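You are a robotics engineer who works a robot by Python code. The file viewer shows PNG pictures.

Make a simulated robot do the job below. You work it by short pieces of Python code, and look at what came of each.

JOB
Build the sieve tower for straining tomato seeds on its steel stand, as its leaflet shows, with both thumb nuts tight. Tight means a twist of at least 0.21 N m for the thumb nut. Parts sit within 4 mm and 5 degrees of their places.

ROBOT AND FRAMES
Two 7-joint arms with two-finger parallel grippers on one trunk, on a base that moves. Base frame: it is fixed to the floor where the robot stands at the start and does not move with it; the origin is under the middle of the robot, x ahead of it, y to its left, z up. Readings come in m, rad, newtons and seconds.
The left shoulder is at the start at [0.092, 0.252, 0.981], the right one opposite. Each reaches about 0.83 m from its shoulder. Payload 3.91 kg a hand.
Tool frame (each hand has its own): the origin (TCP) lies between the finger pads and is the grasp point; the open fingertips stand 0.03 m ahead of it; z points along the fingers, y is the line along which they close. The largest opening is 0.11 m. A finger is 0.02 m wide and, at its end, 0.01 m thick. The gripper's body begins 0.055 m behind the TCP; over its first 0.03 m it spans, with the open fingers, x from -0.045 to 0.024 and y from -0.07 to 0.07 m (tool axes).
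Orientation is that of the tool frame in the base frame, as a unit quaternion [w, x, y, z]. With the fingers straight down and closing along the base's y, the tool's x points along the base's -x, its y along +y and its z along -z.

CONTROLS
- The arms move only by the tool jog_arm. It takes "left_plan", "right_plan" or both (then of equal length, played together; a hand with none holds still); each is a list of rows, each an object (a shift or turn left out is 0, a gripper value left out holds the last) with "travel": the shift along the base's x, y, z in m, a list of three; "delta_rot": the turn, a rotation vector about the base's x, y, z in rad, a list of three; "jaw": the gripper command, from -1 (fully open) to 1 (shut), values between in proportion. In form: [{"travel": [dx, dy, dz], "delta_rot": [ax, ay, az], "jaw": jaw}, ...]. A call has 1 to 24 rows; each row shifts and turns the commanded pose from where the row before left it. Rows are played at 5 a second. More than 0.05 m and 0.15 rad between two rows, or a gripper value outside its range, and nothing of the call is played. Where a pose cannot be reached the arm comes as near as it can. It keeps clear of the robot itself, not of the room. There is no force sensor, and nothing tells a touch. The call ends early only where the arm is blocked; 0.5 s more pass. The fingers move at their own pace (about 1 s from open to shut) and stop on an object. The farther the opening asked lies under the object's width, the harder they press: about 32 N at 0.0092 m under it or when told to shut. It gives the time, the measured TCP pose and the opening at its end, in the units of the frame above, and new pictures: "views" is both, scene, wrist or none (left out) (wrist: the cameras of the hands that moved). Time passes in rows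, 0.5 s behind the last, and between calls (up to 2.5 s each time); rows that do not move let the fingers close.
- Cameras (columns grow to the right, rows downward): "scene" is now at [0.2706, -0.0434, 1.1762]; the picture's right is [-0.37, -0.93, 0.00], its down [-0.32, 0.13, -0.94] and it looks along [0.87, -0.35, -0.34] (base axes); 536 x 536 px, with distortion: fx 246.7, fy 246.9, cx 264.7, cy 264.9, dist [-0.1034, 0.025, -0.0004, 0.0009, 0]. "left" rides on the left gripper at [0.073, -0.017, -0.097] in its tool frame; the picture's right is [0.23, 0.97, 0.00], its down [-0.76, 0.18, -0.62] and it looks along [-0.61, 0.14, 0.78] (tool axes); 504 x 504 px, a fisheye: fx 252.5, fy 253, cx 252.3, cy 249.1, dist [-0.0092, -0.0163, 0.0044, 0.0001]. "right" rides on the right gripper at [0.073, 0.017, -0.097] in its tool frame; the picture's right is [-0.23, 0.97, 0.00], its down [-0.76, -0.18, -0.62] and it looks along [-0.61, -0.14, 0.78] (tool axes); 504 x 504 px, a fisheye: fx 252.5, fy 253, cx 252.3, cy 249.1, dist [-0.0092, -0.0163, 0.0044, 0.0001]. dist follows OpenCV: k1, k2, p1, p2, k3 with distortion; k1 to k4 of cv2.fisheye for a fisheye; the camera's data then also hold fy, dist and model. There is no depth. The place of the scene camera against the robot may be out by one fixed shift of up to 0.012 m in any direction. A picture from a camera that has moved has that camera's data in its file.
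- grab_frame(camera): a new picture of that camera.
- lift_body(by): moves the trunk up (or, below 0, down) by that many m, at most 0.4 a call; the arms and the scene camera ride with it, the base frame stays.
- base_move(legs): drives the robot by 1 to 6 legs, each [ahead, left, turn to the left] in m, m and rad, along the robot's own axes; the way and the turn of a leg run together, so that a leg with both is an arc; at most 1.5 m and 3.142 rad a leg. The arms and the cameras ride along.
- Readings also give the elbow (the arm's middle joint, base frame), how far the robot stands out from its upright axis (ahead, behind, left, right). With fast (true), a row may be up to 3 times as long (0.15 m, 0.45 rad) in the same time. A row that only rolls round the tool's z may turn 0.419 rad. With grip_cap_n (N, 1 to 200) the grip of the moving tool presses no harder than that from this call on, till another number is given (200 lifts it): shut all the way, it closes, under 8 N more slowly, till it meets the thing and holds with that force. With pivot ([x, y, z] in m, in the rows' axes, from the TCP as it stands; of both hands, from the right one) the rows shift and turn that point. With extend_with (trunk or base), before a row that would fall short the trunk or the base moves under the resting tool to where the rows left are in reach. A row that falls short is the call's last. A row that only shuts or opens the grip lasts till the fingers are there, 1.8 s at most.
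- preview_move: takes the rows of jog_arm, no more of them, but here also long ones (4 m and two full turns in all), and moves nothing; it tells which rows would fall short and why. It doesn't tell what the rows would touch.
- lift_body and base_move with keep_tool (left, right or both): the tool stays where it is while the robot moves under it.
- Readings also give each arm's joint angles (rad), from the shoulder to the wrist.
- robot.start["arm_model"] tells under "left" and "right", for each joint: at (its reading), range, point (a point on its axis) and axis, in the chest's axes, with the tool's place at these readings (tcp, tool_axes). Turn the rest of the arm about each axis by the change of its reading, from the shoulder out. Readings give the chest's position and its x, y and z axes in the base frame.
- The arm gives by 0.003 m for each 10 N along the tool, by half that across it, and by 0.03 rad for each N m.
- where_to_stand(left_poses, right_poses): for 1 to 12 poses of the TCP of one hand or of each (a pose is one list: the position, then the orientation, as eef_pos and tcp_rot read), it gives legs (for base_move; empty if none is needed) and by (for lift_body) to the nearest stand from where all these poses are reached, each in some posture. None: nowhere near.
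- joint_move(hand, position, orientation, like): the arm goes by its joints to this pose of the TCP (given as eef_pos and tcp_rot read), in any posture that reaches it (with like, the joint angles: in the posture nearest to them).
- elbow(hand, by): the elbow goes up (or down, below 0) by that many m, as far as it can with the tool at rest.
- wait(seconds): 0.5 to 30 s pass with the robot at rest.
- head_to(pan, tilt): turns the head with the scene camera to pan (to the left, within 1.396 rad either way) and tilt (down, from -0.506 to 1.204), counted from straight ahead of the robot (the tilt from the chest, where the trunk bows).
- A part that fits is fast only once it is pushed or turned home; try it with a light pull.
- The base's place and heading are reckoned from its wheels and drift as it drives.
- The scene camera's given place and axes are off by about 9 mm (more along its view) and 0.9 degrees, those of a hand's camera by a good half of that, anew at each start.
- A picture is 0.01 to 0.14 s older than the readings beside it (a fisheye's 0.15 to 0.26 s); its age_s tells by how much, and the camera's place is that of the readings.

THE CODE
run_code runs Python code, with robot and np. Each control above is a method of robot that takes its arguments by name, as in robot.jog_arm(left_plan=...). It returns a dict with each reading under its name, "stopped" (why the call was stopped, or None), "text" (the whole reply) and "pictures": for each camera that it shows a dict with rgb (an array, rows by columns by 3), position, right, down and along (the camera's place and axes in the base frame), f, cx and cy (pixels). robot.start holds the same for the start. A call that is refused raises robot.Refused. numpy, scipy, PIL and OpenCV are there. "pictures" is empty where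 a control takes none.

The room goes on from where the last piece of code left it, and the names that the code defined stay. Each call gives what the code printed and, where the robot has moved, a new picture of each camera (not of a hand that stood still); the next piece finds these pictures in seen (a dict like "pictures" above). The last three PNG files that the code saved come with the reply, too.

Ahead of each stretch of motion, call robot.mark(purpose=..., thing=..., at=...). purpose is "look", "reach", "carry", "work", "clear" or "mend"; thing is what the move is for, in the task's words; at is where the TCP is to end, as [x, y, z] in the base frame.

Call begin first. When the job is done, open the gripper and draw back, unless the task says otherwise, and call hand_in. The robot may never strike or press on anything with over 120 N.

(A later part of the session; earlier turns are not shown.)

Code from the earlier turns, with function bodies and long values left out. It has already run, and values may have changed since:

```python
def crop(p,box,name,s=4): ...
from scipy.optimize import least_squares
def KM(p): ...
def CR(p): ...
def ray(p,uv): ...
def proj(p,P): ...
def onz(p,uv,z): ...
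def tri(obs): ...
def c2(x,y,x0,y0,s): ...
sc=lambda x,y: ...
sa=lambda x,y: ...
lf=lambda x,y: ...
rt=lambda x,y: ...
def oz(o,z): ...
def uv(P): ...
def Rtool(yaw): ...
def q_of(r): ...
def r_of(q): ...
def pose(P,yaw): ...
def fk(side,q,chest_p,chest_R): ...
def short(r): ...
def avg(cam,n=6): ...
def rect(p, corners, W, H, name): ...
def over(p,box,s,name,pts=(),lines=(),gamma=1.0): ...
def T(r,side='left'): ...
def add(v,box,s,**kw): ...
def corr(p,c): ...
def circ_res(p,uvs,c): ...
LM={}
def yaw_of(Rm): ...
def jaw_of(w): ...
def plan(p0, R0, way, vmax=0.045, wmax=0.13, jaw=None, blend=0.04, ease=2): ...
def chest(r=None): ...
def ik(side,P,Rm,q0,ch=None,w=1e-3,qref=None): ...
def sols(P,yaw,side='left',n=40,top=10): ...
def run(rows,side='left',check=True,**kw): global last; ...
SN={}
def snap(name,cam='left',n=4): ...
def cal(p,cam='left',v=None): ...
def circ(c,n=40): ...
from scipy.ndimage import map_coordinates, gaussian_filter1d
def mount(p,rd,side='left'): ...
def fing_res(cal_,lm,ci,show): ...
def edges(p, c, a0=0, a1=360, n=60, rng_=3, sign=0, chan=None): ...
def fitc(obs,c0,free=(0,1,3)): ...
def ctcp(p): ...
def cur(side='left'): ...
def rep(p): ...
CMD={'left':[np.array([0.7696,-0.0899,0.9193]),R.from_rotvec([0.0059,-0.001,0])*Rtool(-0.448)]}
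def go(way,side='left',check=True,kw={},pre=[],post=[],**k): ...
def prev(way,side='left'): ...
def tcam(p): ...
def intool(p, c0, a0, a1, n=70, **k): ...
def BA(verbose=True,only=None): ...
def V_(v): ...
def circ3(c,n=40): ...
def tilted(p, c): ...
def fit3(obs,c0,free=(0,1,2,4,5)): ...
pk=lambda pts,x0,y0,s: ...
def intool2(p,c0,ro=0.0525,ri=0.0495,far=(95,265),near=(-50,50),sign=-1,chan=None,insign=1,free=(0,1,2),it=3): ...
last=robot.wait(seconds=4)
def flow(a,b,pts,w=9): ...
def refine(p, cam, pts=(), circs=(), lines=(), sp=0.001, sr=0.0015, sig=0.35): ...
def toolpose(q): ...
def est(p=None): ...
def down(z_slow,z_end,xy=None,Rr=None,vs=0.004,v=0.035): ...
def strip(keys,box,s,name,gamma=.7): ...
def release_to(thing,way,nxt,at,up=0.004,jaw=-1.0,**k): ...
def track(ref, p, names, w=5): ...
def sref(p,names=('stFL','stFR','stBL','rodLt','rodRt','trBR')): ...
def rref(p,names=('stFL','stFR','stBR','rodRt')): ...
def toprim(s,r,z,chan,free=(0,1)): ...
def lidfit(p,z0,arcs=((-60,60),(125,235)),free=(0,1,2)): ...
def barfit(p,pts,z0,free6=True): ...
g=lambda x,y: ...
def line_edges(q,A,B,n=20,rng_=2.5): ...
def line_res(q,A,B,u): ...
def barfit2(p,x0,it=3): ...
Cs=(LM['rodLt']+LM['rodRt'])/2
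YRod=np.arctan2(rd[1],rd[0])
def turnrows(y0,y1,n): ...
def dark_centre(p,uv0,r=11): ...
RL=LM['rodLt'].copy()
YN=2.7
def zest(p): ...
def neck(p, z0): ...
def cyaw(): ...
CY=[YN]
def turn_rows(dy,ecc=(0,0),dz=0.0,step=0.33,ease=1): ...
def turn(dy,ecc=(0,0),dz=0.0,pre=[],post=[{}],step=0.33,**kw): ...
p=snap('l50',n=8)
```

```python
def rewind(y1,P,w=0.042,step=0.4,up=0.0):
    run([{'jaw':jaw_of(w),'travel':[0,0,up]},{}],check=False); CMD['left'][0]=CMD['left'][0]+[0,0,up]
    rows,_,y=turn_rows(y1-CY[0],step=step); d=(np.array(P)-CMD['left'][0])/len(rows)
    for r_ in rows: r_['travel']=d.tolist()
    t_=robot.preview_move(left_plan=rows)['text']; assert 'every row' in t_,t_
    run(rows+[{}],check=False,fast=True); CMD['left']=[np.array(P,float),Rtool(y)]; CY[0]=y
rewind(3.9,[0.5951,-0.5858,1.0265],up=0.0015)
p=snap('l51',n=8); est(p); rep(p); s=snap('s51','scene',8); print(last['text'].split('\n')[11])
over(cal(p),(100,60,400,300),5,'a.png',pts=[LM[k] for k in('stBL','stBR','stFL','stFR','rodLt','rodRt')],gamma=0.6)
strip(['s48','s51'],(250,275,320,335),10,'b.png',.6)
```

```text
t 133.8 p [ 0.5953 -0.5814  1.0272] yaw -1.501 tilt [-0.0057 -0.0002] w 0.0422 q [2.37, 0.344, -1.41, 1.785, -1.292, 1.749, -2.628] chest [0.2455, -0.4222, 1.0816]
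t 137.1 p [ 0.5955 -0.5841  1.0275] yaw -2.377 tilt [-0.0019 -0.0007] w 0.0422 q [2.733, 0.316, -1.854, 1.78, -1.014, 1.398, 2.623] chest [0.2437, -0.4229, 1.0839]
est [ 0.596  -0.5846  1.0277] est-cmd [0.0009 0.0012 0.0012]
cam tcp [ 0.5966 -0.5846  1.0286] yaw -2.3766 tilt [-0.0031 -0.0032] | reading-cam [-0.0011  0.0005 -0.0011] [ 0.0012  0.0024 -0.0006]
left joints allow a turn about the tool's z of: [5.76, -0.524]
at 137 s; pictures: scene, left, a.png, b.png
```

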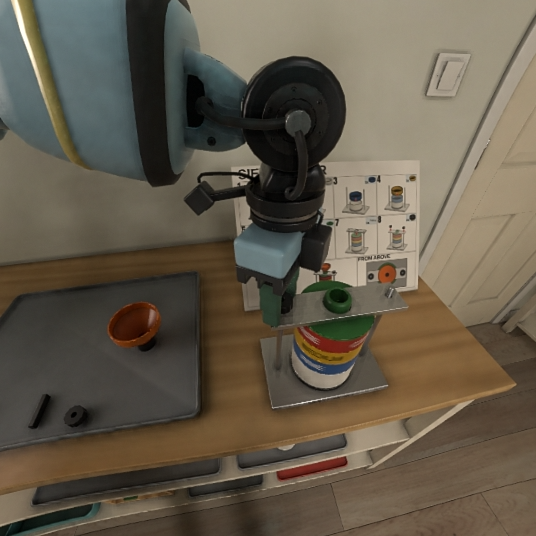

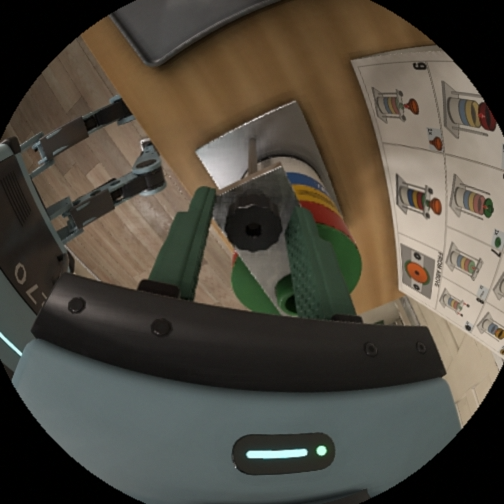

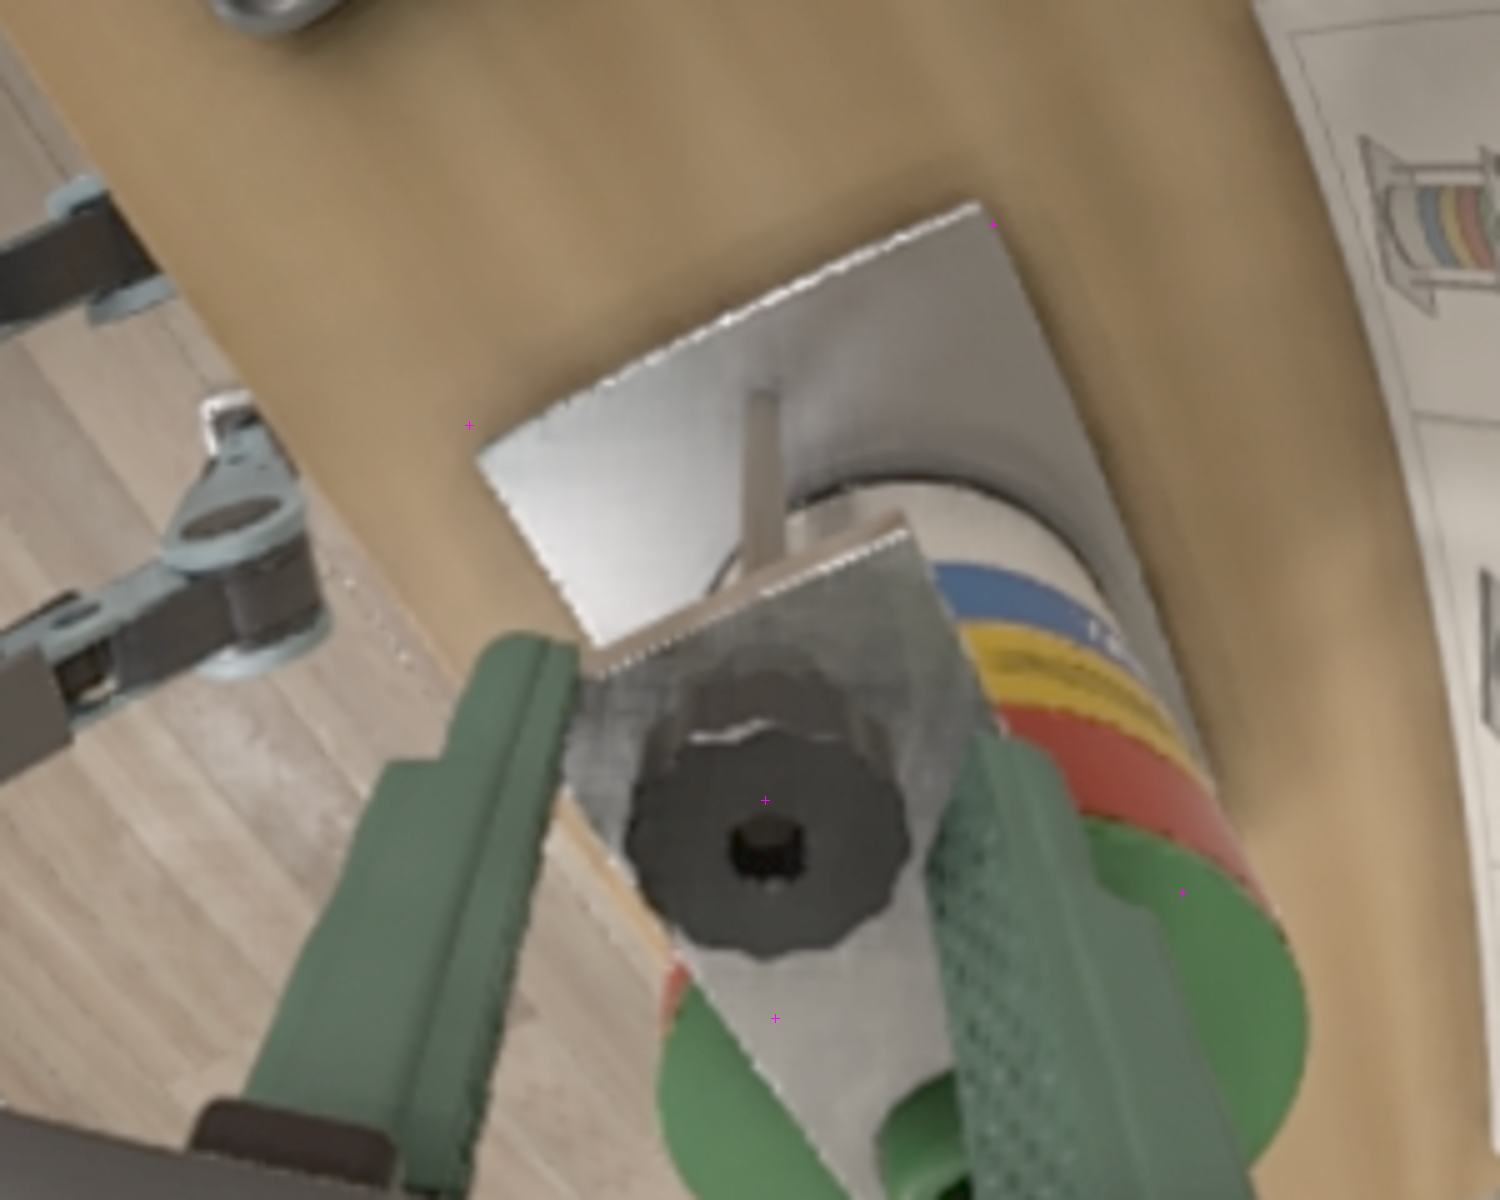

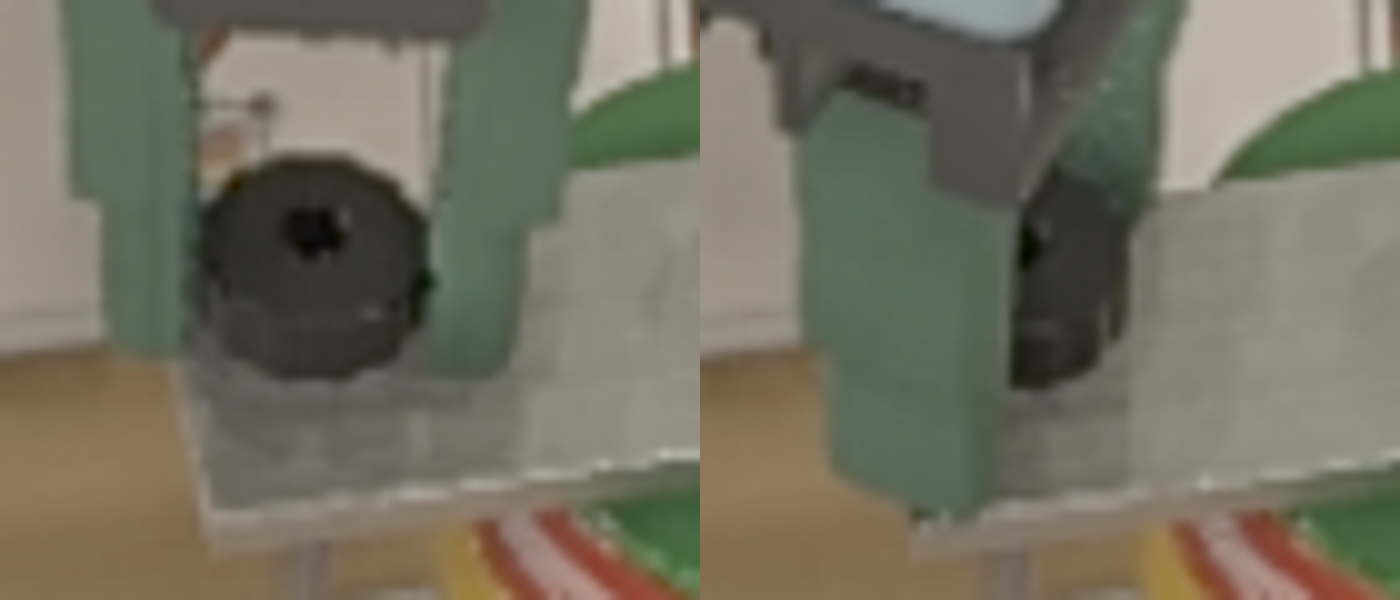

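```python
print(SN['l51']['age_s'])
last=robot.wait(seconds=0.5)
p=snap('l52',n=8); est(p); rep(p); s=snap('s52','scene',8)
over(cal(p),(100,60,400,300),5,'a.png',pts=[LM[k] for k in('stBL','stBR','stFL','stFR','rodLt','rodRt')],gamma=0.6)
qs=sref(s,names=('stFL','stFR','stBL','trBR'))
```

```text
0.217
est [ 0.5959 -0.5845  1.0273] est-cmd [0.0008 0.0013 0.0008]
cam tcp [ 0.596  -0.5845  1.0273] yaw -2.3805 tilt [-0.0027 -0.0014] | reading-cam [-0.0005  0.0004  0.0001] [ 0.0009  0.0007 -0.0012]
refine [-0.0002 -0.0004 -0.0002  0.0008  0.      0.0008] rms 0.182
at 138 s; pictures: scene, a.png
```

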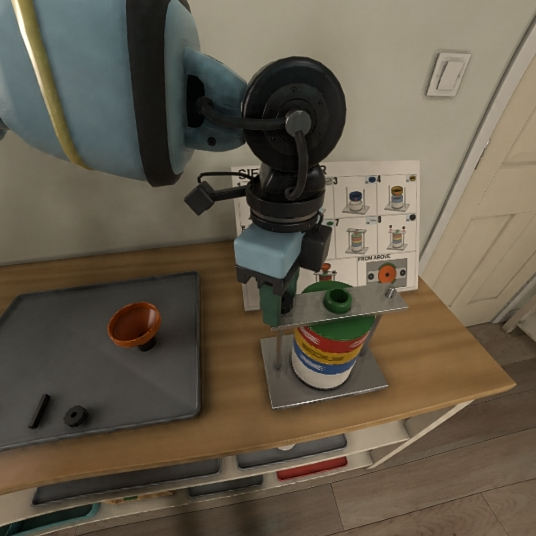

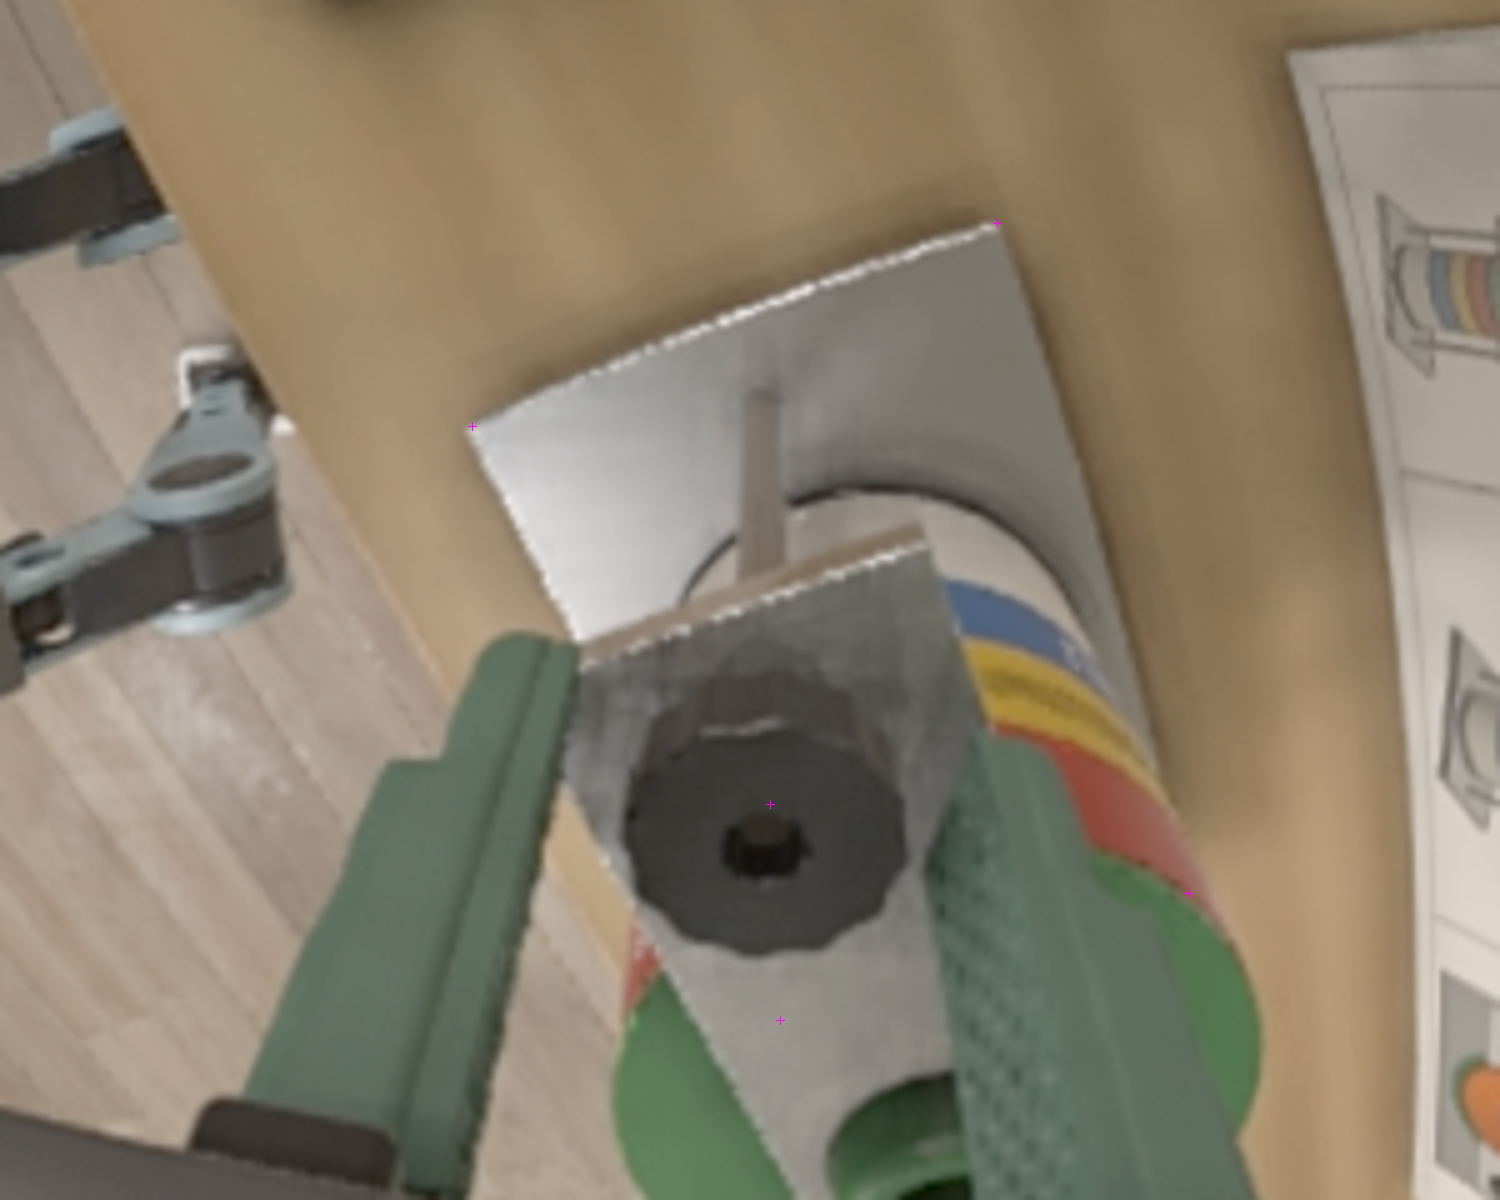

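```python
Z3=[{},{},{}]
def stroke(dy=-5.5,shift=(0,0),step=0.4,cap=12):
    if np.any(shift):
        run([{'travel':[float(shift[0]),float(shift[1]),0.0]},{'jaw':1.0}],check=False,grip_cap_n=cap); CMD['left'][0]=CMD['left'][0]+[*shift,0]
    else: run([{'jaw':1.0}],check=False,grip_cap_n=cap)
    return turn(dy,dz=dy/(2*np.pi)*0.00125,step=step,post=Z3)
stroke(shift=(0.0,-0.0005))
p=snap('l53',n=8); est(p); rep(p)
def rewind(y1,P,w=0.042,step=0.41):
    run([{'jaw':jaw_of(w)}],check=False)
    rows,_,y=turn_rows(y1-CY[0],step=step); d=(np.array(P)-CMD['left'][0])/len(rows)
    for r_ in rows: r_['travel']=d.tolist()
    t_=robot.preview_move(left_plan=rows)['text']; assert 'every row' in t_,t_
    run(rows+Z3,check=False,fast=True); CMD['left']=[np.array(P,float),Rtool(y)]; CY[0]=y
strip(['l50','l53'],(200,150,310,270),7,'b.png',.6)
```

```text
t 139.2 p [ 0.5959 -0.5846  1.0275] yaw -2.382 tilt [-0.0019 -0.0007] w 0.0289 q [2.731, 0.312, -1.854, 1.777, -1.014, 1.398, 2.618] chest [0.2438, -0.4228, 1.0839]
t 142.9 p [ 0.5944 -0.5858  1.0255] yaw -1.602 tilt [-0.0028  0.    ] w 0.0288 q [2.318, 0.33, -1.374, 1.78, -1.33, 1.78, -2.723] chest [0.2433, -0.4213, 1.0846]
yaw cmd -1.6000 lag -0.0019
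est [ 0.5951 -0.5854  1.0263] est-cmd [0.     0.0009 0.0009]
cam tcp [ 0.5958 -0.5859  1.0278] yaw -1.6029 tilt [-0.0015 -0.0015] | reading-cam [-0.0014  0.0001 -0.0023] [-0.0013  0.0016  0.001 ]
at 143 s; pictures: scene, left, b.png
```

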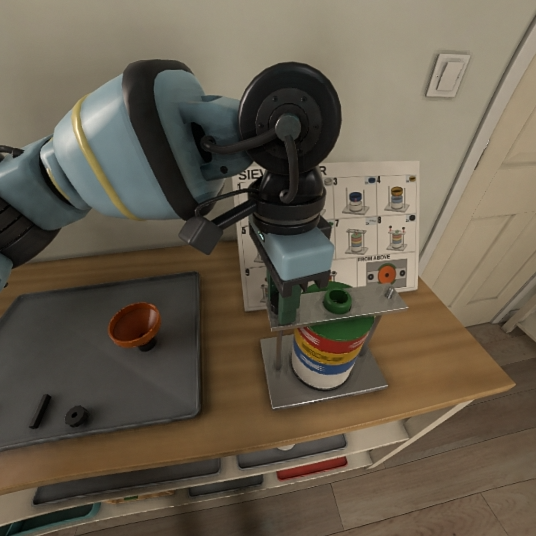

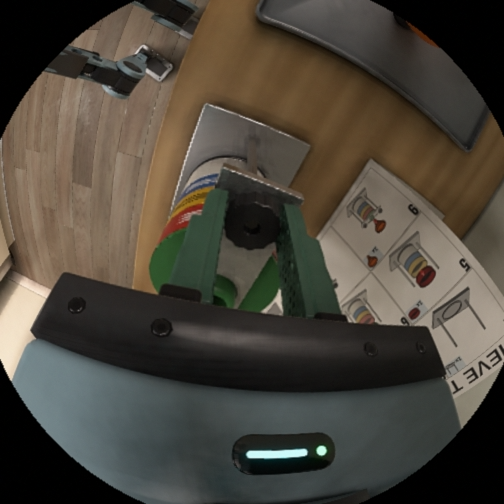

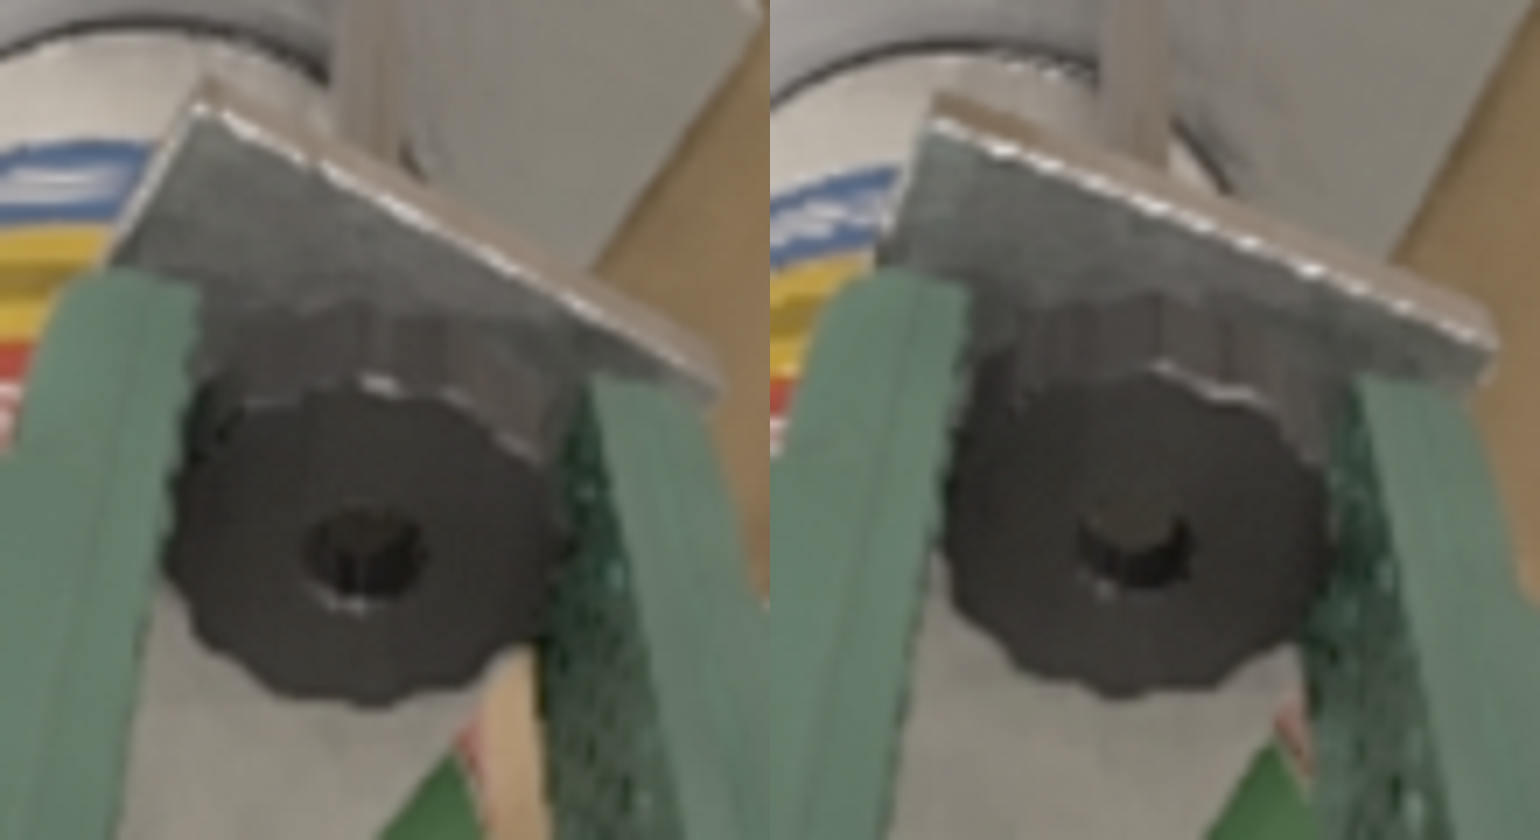

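```python
rewind(3.9,[0.5951,-0.5863,1.0256])
p=snap('l54',n=8); est(p); rep(p)
def nutfit(p,c0=(0,0),z=0.0145,arc=(115,245),show=None):
    q=tcam(p); c=np.array([c0[0],c0[1],z,0.0146])
    for i in range(3):
        e=edges(q,c,*arc,70,sign=1,rng_=4); X=onz(q,e,z)[:,:2]
        def f(x):
            d=X-x[:2]; a=np.arctan2(d[:,1],d[:,0]); return (np.linalg.norm(d,axis=1)-(0.01455+x[2]*np.cos(12*a)+x[3]*np.sin(12*a)))*1e3
        s=least_squares(f,[c[0],c[1],0,0],loss='soft_l1',f_scale=.15,x_scale=1e-3); c[:2]=s.x[:2]
    return dict(c=c[:2].round(5),phase=round(float(np.degrees(np.arctan2(s.x[3],s.x[2]))/12),1),amp=round(float(np.hypot(*s.x[2:]))*1e3,2),rms=round(float(s.fun.std()),2))
for k in('l44','l49','l50','l52','l53','l54'): print(k,nutfit(SN[k],(-0.0008,0)))
def barend(p):
    # place of the bar's left end edge along the tool's x, taken as lying at z=0.9913
    q=cal(p); t,Rt=toolpose(q); a=np.array([np.cos(YRod),np.sin(YRod),0]); n=np.array([a[1],-a[0],0]); E=np.r_[Cs[:2],0.9913]+a*0.0955
    pts=np.linspace(E-n*.012,E+n*.02,14); u=proj(q,pts); g=p['rgb'].astype(float).mean(2); out=[]
    d=proj(q,pts+a*1e-3)-u; d/=np.linalg.norm(d,axis=1)[:,None]; s=np.arange(-4,4,.1)
    pr=np.mean([map_coordinates(g,[ui[1]+s*di[1],ui[0]+s*di[0]],order=3) for ui,di in zip(u,d)],0); j=pr.argmax()
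    return onz(tcam(p),u+s[j]*d,t[2]-0.9913).mean(0)
for k in('l52','l54'): print(k,barend(SN[k]))
strip(['l52','l54'],(200,150,310,270),7,'b.png',.6)
```

```text
t 143.5 p [ 0.5944 -0.5858  1.0254] yaw -1.602 tilt [-0.0028  0.    ] w 0.0421 q [2.318, 0.33, -1.375, 1.78, -1.33, 1.78, -2.723] chest [0.2433, -0.4213, 1.0846]
t 147.2 p [ 0.5942 -0.5856  1.0254] yaw -2.382 tilt [-0.0019 -0.0007] w 0.0421 q [2.77, 0.304, -1.894, 1.778, -0.979, 1.368, 2.599] chest [0.2441, -0.4219, 1.0834]
est [ 0.5947 -0.5848  1.0266] est-cmd [-0.0004  0.0015  0.001 ]
cam tcp [ 0.5945 -0.5844  1.0275] yaw -2.3817 tilt [-0.0021 -0.0012] | reading-cam [-0.0003 -0.0012 -0.0021] [ 0.0003  0.0005 -0.    ]
l44 {'c': array([-0.001, -0.   ]), 'phase': 14.3, 'amp': 0.37, 'rms': 0.85}
l49 {'c': array([-0.0008, -0.0001]), 'phase': 14.6, 'amp': 0.41, 'rms': 0.47}
l50 {'c': array([-0.001 , -0.0001]), 'phase': 12.6, 'amp': 0.42, 'rms': 0.07}
l52 {'c': array([-0.001 ,  0.0005]), 'phase': -8.4, 'amp': 0.42, 'rms': 0.08}
l53 {'c': array([-0.0001, -0.0001]), 'phase': -8.0, 'amp': 0.41, 'rms': 0.09}
l54 {'c': array([0.0003, 0.0003]), 'phase': 7.0, 'amp': 0.41, 'rms': 0.29}
l52 [ 0.0152 -0.0056  0.036 ]
l54 [ 0.0166 -0.0048  0.0362]
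at 147 s; pictures: scene, left, b.png
```

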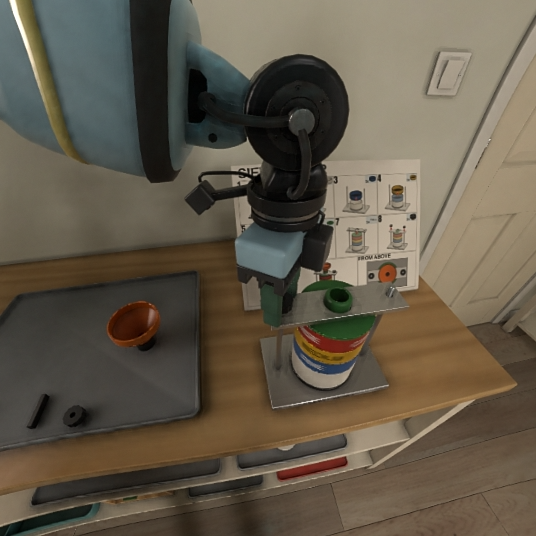

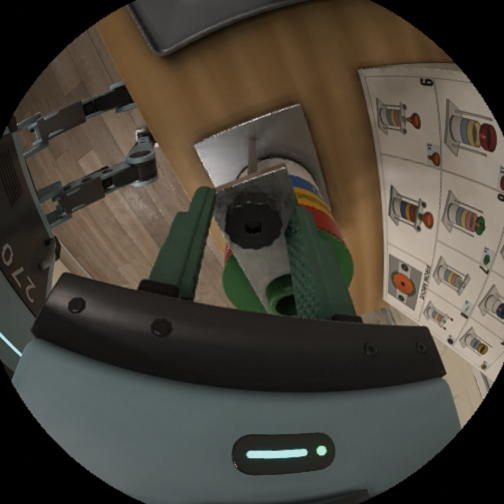

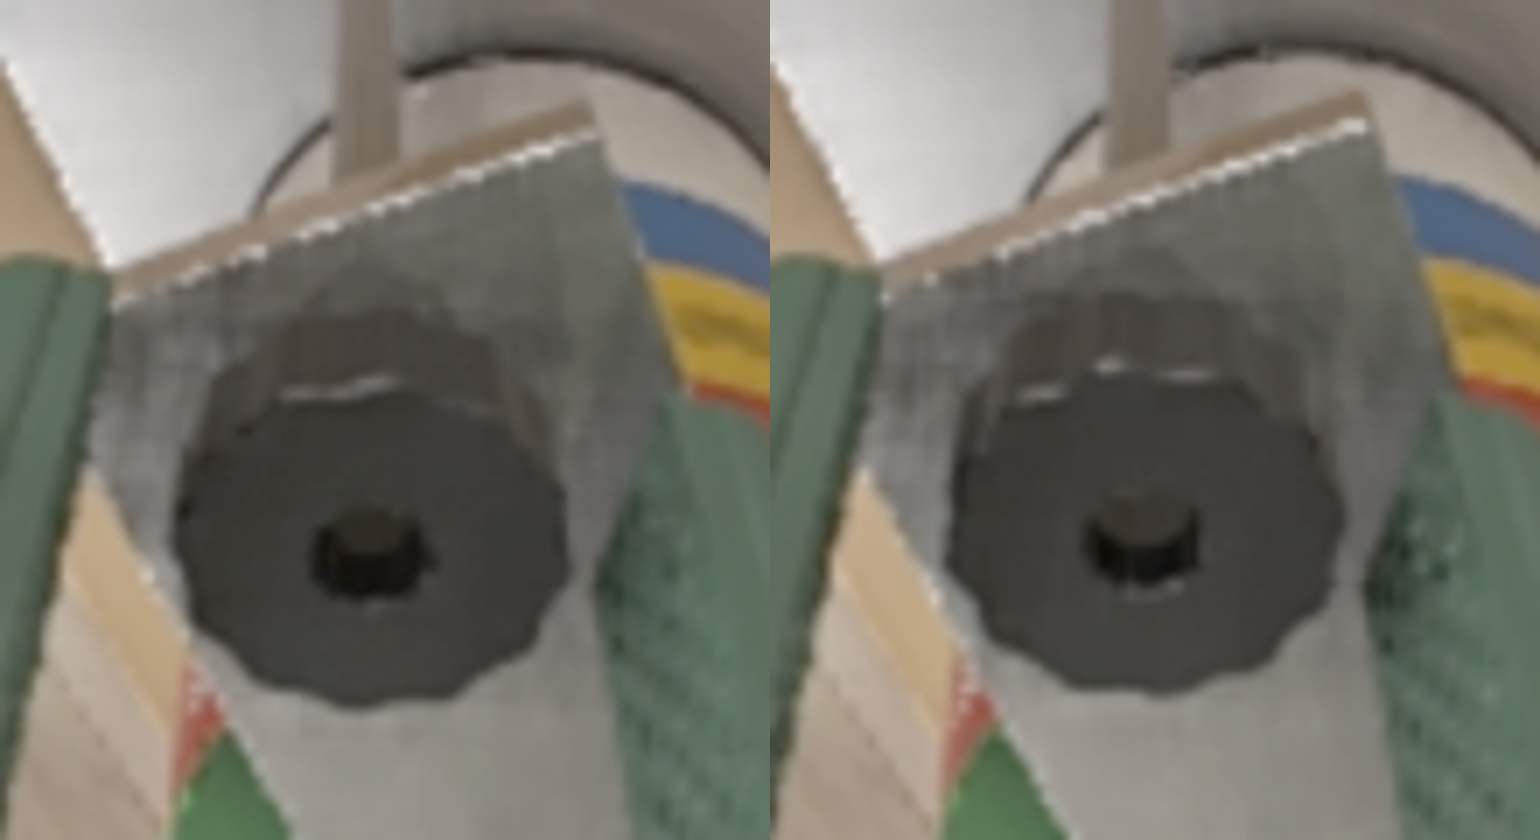

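```python
stroke()
p=snap('l55',n=8); est(p); rep(p); s=snap('s55','scene',8); print(nutfit(p))
def barstate(s):
    q=sref(s,names=('stFL','stFR','stBL','trBR')); g=s['rgb'].astype(float).mean(2); out=[]
    a=np.array([np.cos(YRod),np.sin(YRod),0]); n=np.array([a[1],-a[0],0]); ss=np.arange(-.008,.008,.0001)
    for c in(0.045,0.0,-0.05,-0.08):
        P=np.r_[Cs[:2],0.9913]-n*0.025+a*np.linspace(c-.012,c+.012,25)[:,None]
        pr=[map_coordinates(g,proj(q,P+[0,0,h])[:,::-1].T,order=3).mean() for h in ss]; out.append(round(ss[np.argmax(pr)]*1e3,1))
    return out
for k in('s44','s52','s55'): print(k,barstate(SN[k]))
strip(['l53','l55'],(200,150,310,270),7,'b.png',.6)
```

```text
t 148.9 p [ 0.5944 -0.5859  1.0253] yaw -2.382 tilt [-0.0019 -0.0007] w 0.0295 q [2.77, 0.302, -1.894, 1.777, -0.981, 1.368, 2.597] chest [0.244, -0.4219, 1.0834]
t 153.0 p [ 0.5952 -0.5848  1.0244] yaw -1.605 tilt [-0.0028  0.    ] w 0.0289 q [2.306, 0.328, -1.363, 1.782, -1.34, 1.789, -2.721] chest [0.2434, -0.4221, 1.0851]
yaw cmd -1.6000 lag -0.0047
est [ 0.5953 -0.5849  1.0251] est-cmd [0.0002 0.0014 0.0006]
cam tcp [ 0.5955 -0.5845  1.0259] yaw -1.6047 tilt [-0.0013 -0.0033] | reading-cam [-0.0003 -0.0003 -0.0015] [-0.0015  0.0034 -0.0001]
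{'c': array([ 0.0001, -0.0002]), 'phase': 5.7, 'amp': 0.39, 'rms': 0.08}
refine [-0.0004 -0.0003 -0.0002  0.0006 -0.0004  0.0004] rms 0.105
s44 [np.float64(-0.4), np.float64(-0.5), np.float64(-0.6), np.float64(-0.7)]
refine [-0.0002 -0.0004 -0.0002  0.0008  0.      0.0008] rms 0.182
s52 [np.float64(-0.2), np.float64(-0.4), np.float64(-0.4), np.float64(-0.6)]
refine [-0.0001 -0.0004  0.0002  0.0008  0.0005  0.001 ] rms 0.2835
s55 [np.float64(-0.2), np.float64(-0.7), np.float64(-0.8), np.float64(-0.8)]
at 153 s; pictures: scene, left, b.png
```

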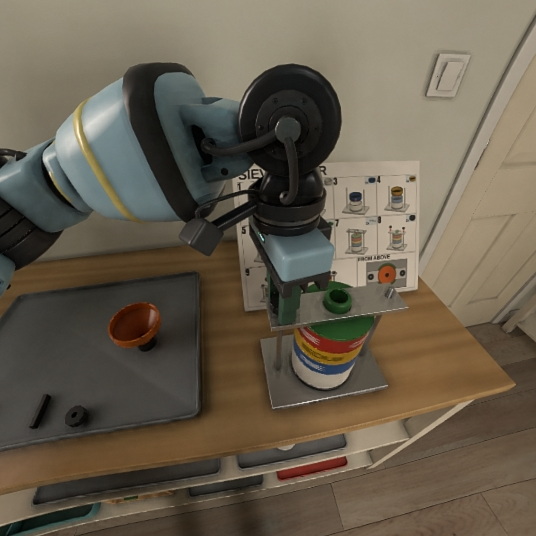

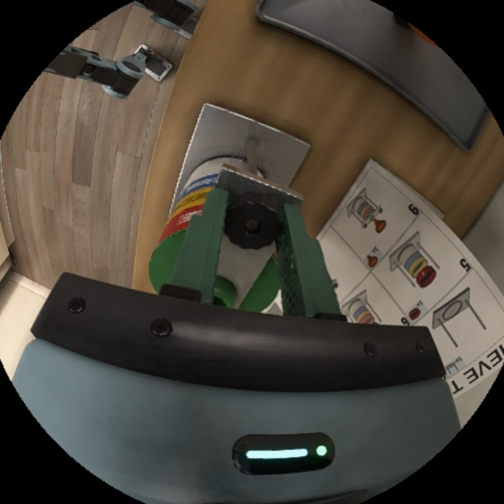

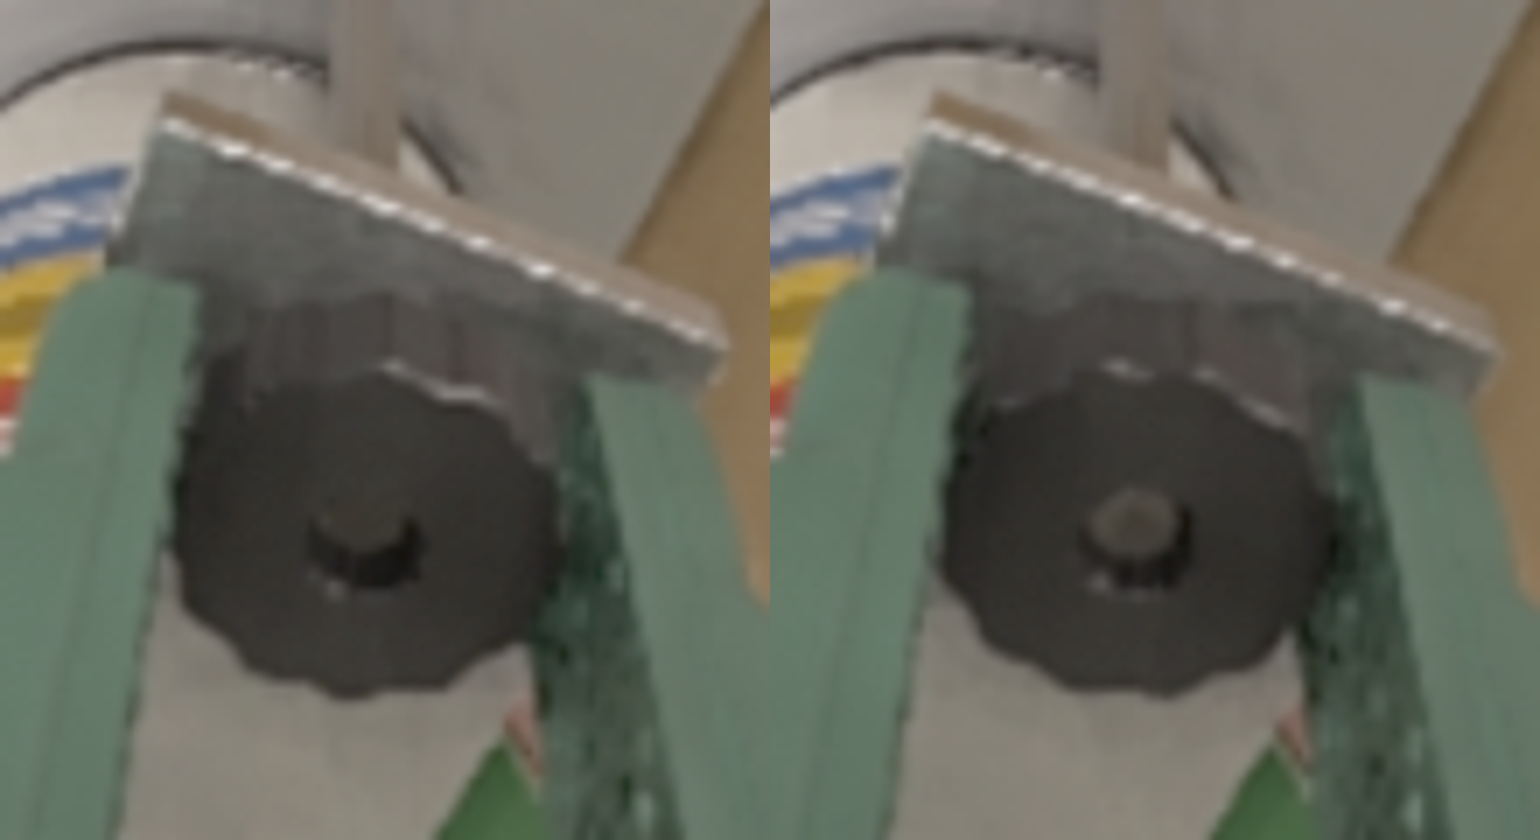

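```python
import io,contextlib
def quiet(f,*a,**k):
    with contextlib.redirect_stdout(io.StringIO()): return f(*a,**k)
def lag():
    ya=yaw_of(r_of(last['left_tcp_rot']).as_matrix()); return (ya-CY[0]+np.pi)%(2*np.pi)-np.pi
def dphase(a,b): return (a-b+15)%30-15
N=[60]
def check(ph0):
    N[0]+=1; p=snap('l%d'%N[0],n=6); s=snap('s%d'%N[0],'scene',4); nf=nutfit(p); bs=[float(x) for x in quiet(barstate,s)]
    yc=yaw_of(ctcp(p)[1].as_matrix()); lc=(yc-CY[0]+np.pi)%(2*np.pi)-np.pi
    print('#',N[0],nf,'slip %.1f'%dphase(nf['phase'],ph0),'bar',bs,'lag %.4f %.4f'%(lag(),lc),'z %.4f'%zest(p)); return nf,bs,(lag()+lc)/2
rewind(3.9,[0.5951,-0.5863,1.0246])
run([{'jaw':1.0}],check=False,grip_cap_n=12)
nf,bs,lg=check(0); ph0=nf['phase']
for i in range(3):
    quiet(turn,-1.83,dz=-0.00036,step=0.35,post=Z3); nf,bs,lg=check(ph0)
    if abs(dphase(nf['phase'],ph0))>3 or lg>0.004 or bs[-1]>0.3: break
strip(['l61','l%d'%N[0]],(200,150,310,270),7,'b.png',.6)
```

```text
t 153.6 p [ 0.5943 -0.5851  1.024 ] yaw -1.605 tilt [-0.0028  0.    ] w 0.0417 q [2.304, 0.328, -1.365, 1.784, -1.342, 1.787, -2.721] chest [0.2434, -0.4222, 1.085]
t 157.3 p [ 0.5941 -0.584   1.024 ] yaw -2.382 tilt [0.0019 0.0007] w 0.0417 q [2.779, 0.295, -1.913, 1.782, -0.972, 1.353, 2.594] chest [0.2434, -0.4218, 1.0837]
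t 159.0 p [ 0.5946 -0.5845  1.024 ] yaw -2.382 tilt [0.003  0.0033] w 0.0292 q [2.777, 0.295, -1.913, 1.778, -0.97, 1.354, 2.592] chest [0.2437, -0.4219, 1.0837]
# 61 {'c': array([-0.0009,  0.0001]), 'phase': -8.7, 'amp': 0.41, 'rms': 0.06} slip -8.7 bar [-0.3, -0.5, -0.5, -0.7] lag 0.0015 0.0022 z 1.0240
# 62 {'c': array([-0.0008,  0.0003]), 'phase': -7.7, 'amp': 0.39, 'rms': 0.59} slip 1.0 bar [-0.5, -0.6, -0.7, -0.6] lag -0.0034 -0.0022 z 1.0236
# 63 {'c': array([-0.0006, -0.    ]), 'phase': -9.0, 'amp': 0.37, 'rms': 0.08} slip -0.3 bar [-0.4, -0.4, -0.5, -0.7] lag -0.0015 -0.0035 z 1.0231
# 64 {'c': array([-0.0006, -0.    ]), 'phase': -8.8, 'amp': 0.39, 'rms': 0.09} slip -0.1 bar [-0.1, -0.1, -0.1, -0.3] lag -0.0034 -0.0027 z 1.0231
at 167 s; pictures: scene, b.png
```

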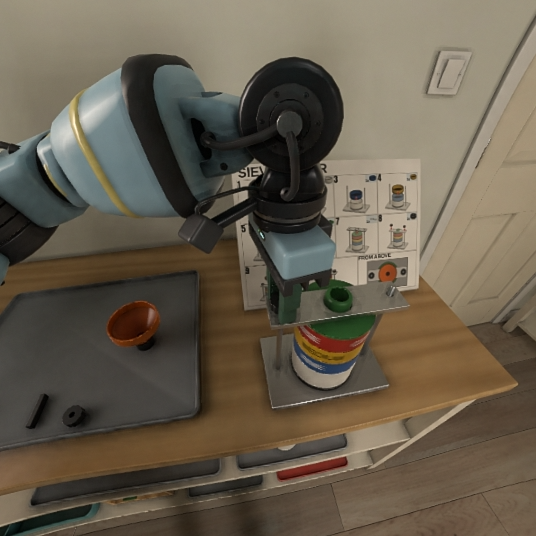

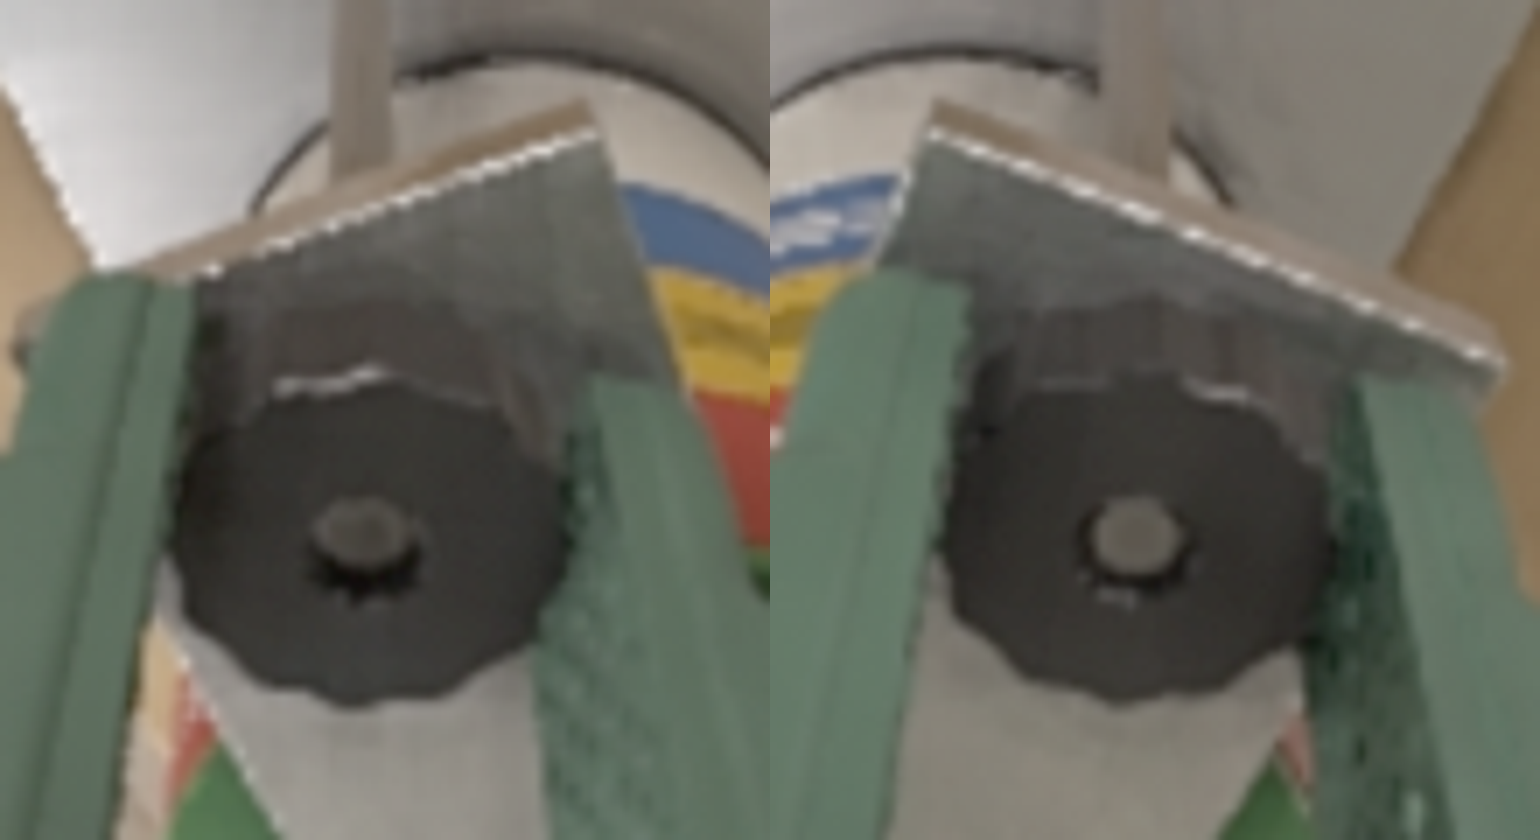

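```python
def thirds(P,n=3,dy=-1.83,cap=12):
    quiet(rewind,3.9,P)
    quiet(run,[{'jaw':1.0}],check=False,grip_cap_n=cap)
    nf,bs,lg=check(0); ph0=nf['phase']; k0=N[0]
    for i in range(n):
        quiet(turn,dy,dz=dy/(2*np.pi)*0.00125,step=0.35,post=Z3); nf,bs,lg=check(ph0)
        if abs(dphase(nf['phase'],ph0))>3 or lg>0.002 or bs[-1]>0.4: break
    strip(['l%d'%k0,'l%d'%N[0]],(200,150,310,270),7,'b.png',.6)
thirds([0.5951,-0.5863,1.0250])
```

```text
# 65 {'c': array([ 0.0003, -0.0002]), 'phase': 5.8, 'amp': 0.35, 'rms': 0.1} slip 5.8 bar [-0.2, -0.5, -0.4, -0.6] lag -0.0004 -0.0019 z 1.0241
# 66 {'c': array([ 0.0005, -0.    ]), 'phase': 3.6, 'amp': 0.37, 'rms': 0.44} slip -2.2 bar [-0.5, -0.7, -0.7, -0.8] lag -0.0106 -0.0101 z 1.0240
# 67 {'c': array([ 0.0013, -0.0003]), 'phase': 1.9, 'amp': 0.38, 'rms': 0.1} slip -3.9 bar [-0.5, -0.8, -0.4, -0.3] lag -0.0054 -0.0071 z 1.0240
at 179 s; pictures: scene, left, b.png
```

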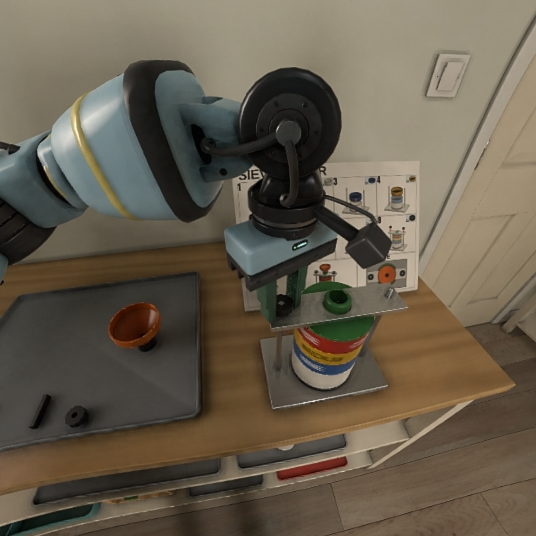

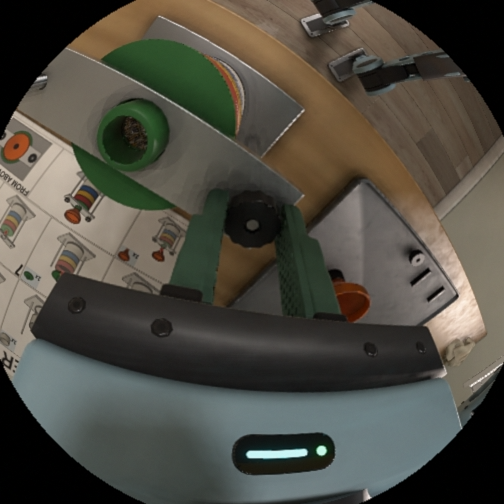

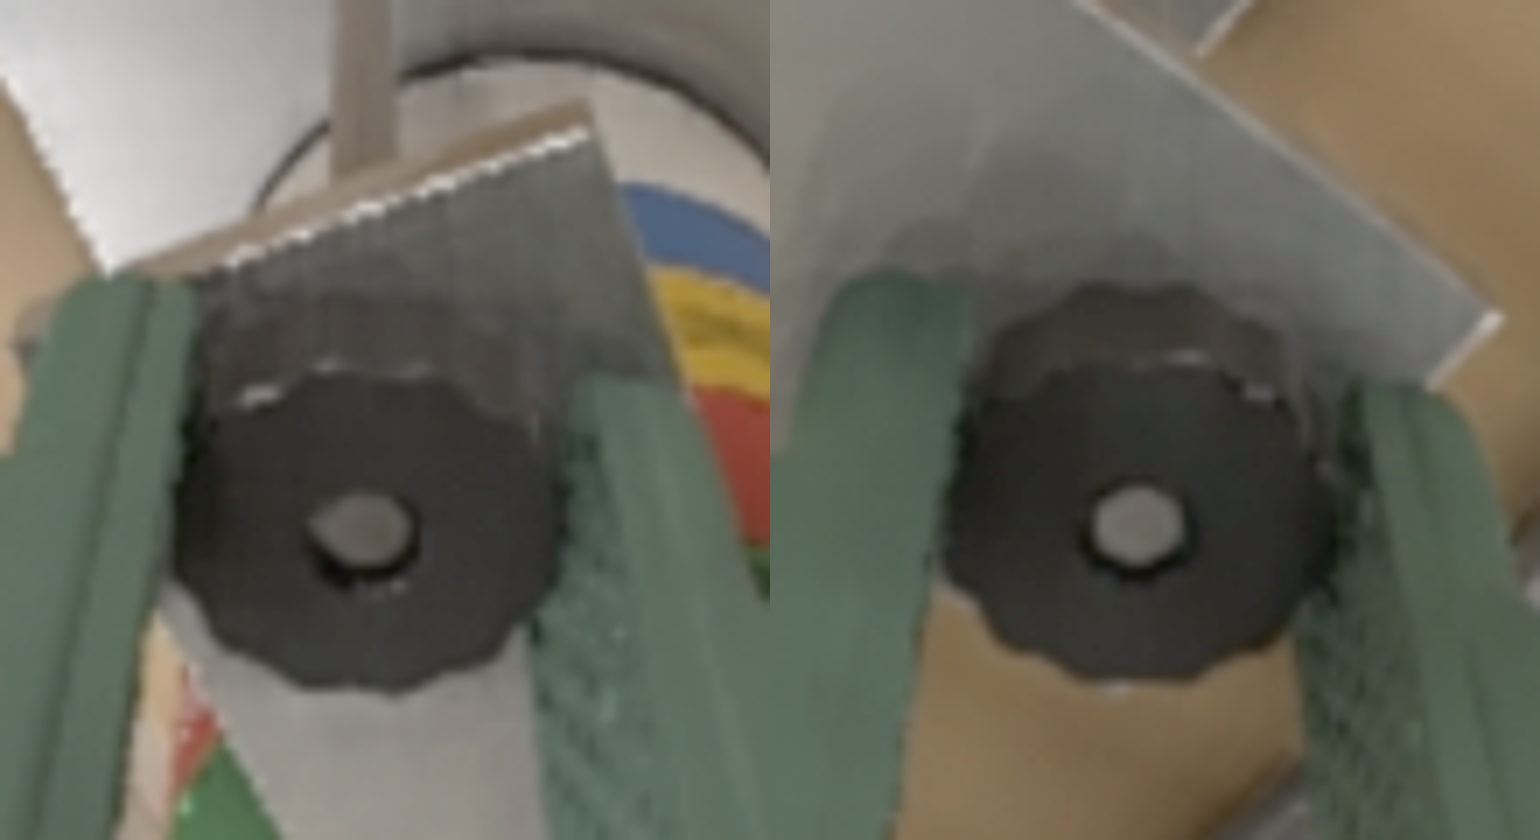

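```python
ph0=1.9
for i in range(2):
    quiet(turn,-0.92,dz=-0.0002,step=0.3,post=Z3); nf,bs,lg=check(ph0)
    if abs(dphase(nf['phase'],ph0))>4 or lg>0.002 or bs[-1]>0.4: break
strip(['l67','l%d'%N[0]],(200,150,310,270),7,'b.png',.6)
strip(['s44','s%d'%N[0]],(255,275,420,340),4.7,'a.png',.7)
```

```text
# 68 {'c': array([ 0.001 , -0.0003]), 'phase': 0.3, 'amp': 0.41, 'rms': 0.1} slip -1.6 bar [-0.4, 0.3, 1.7, 2.5] lag -0.0071 -0.0072 z 1.0238
at 181 s; pictures: scene, left, b.png, a.png
```

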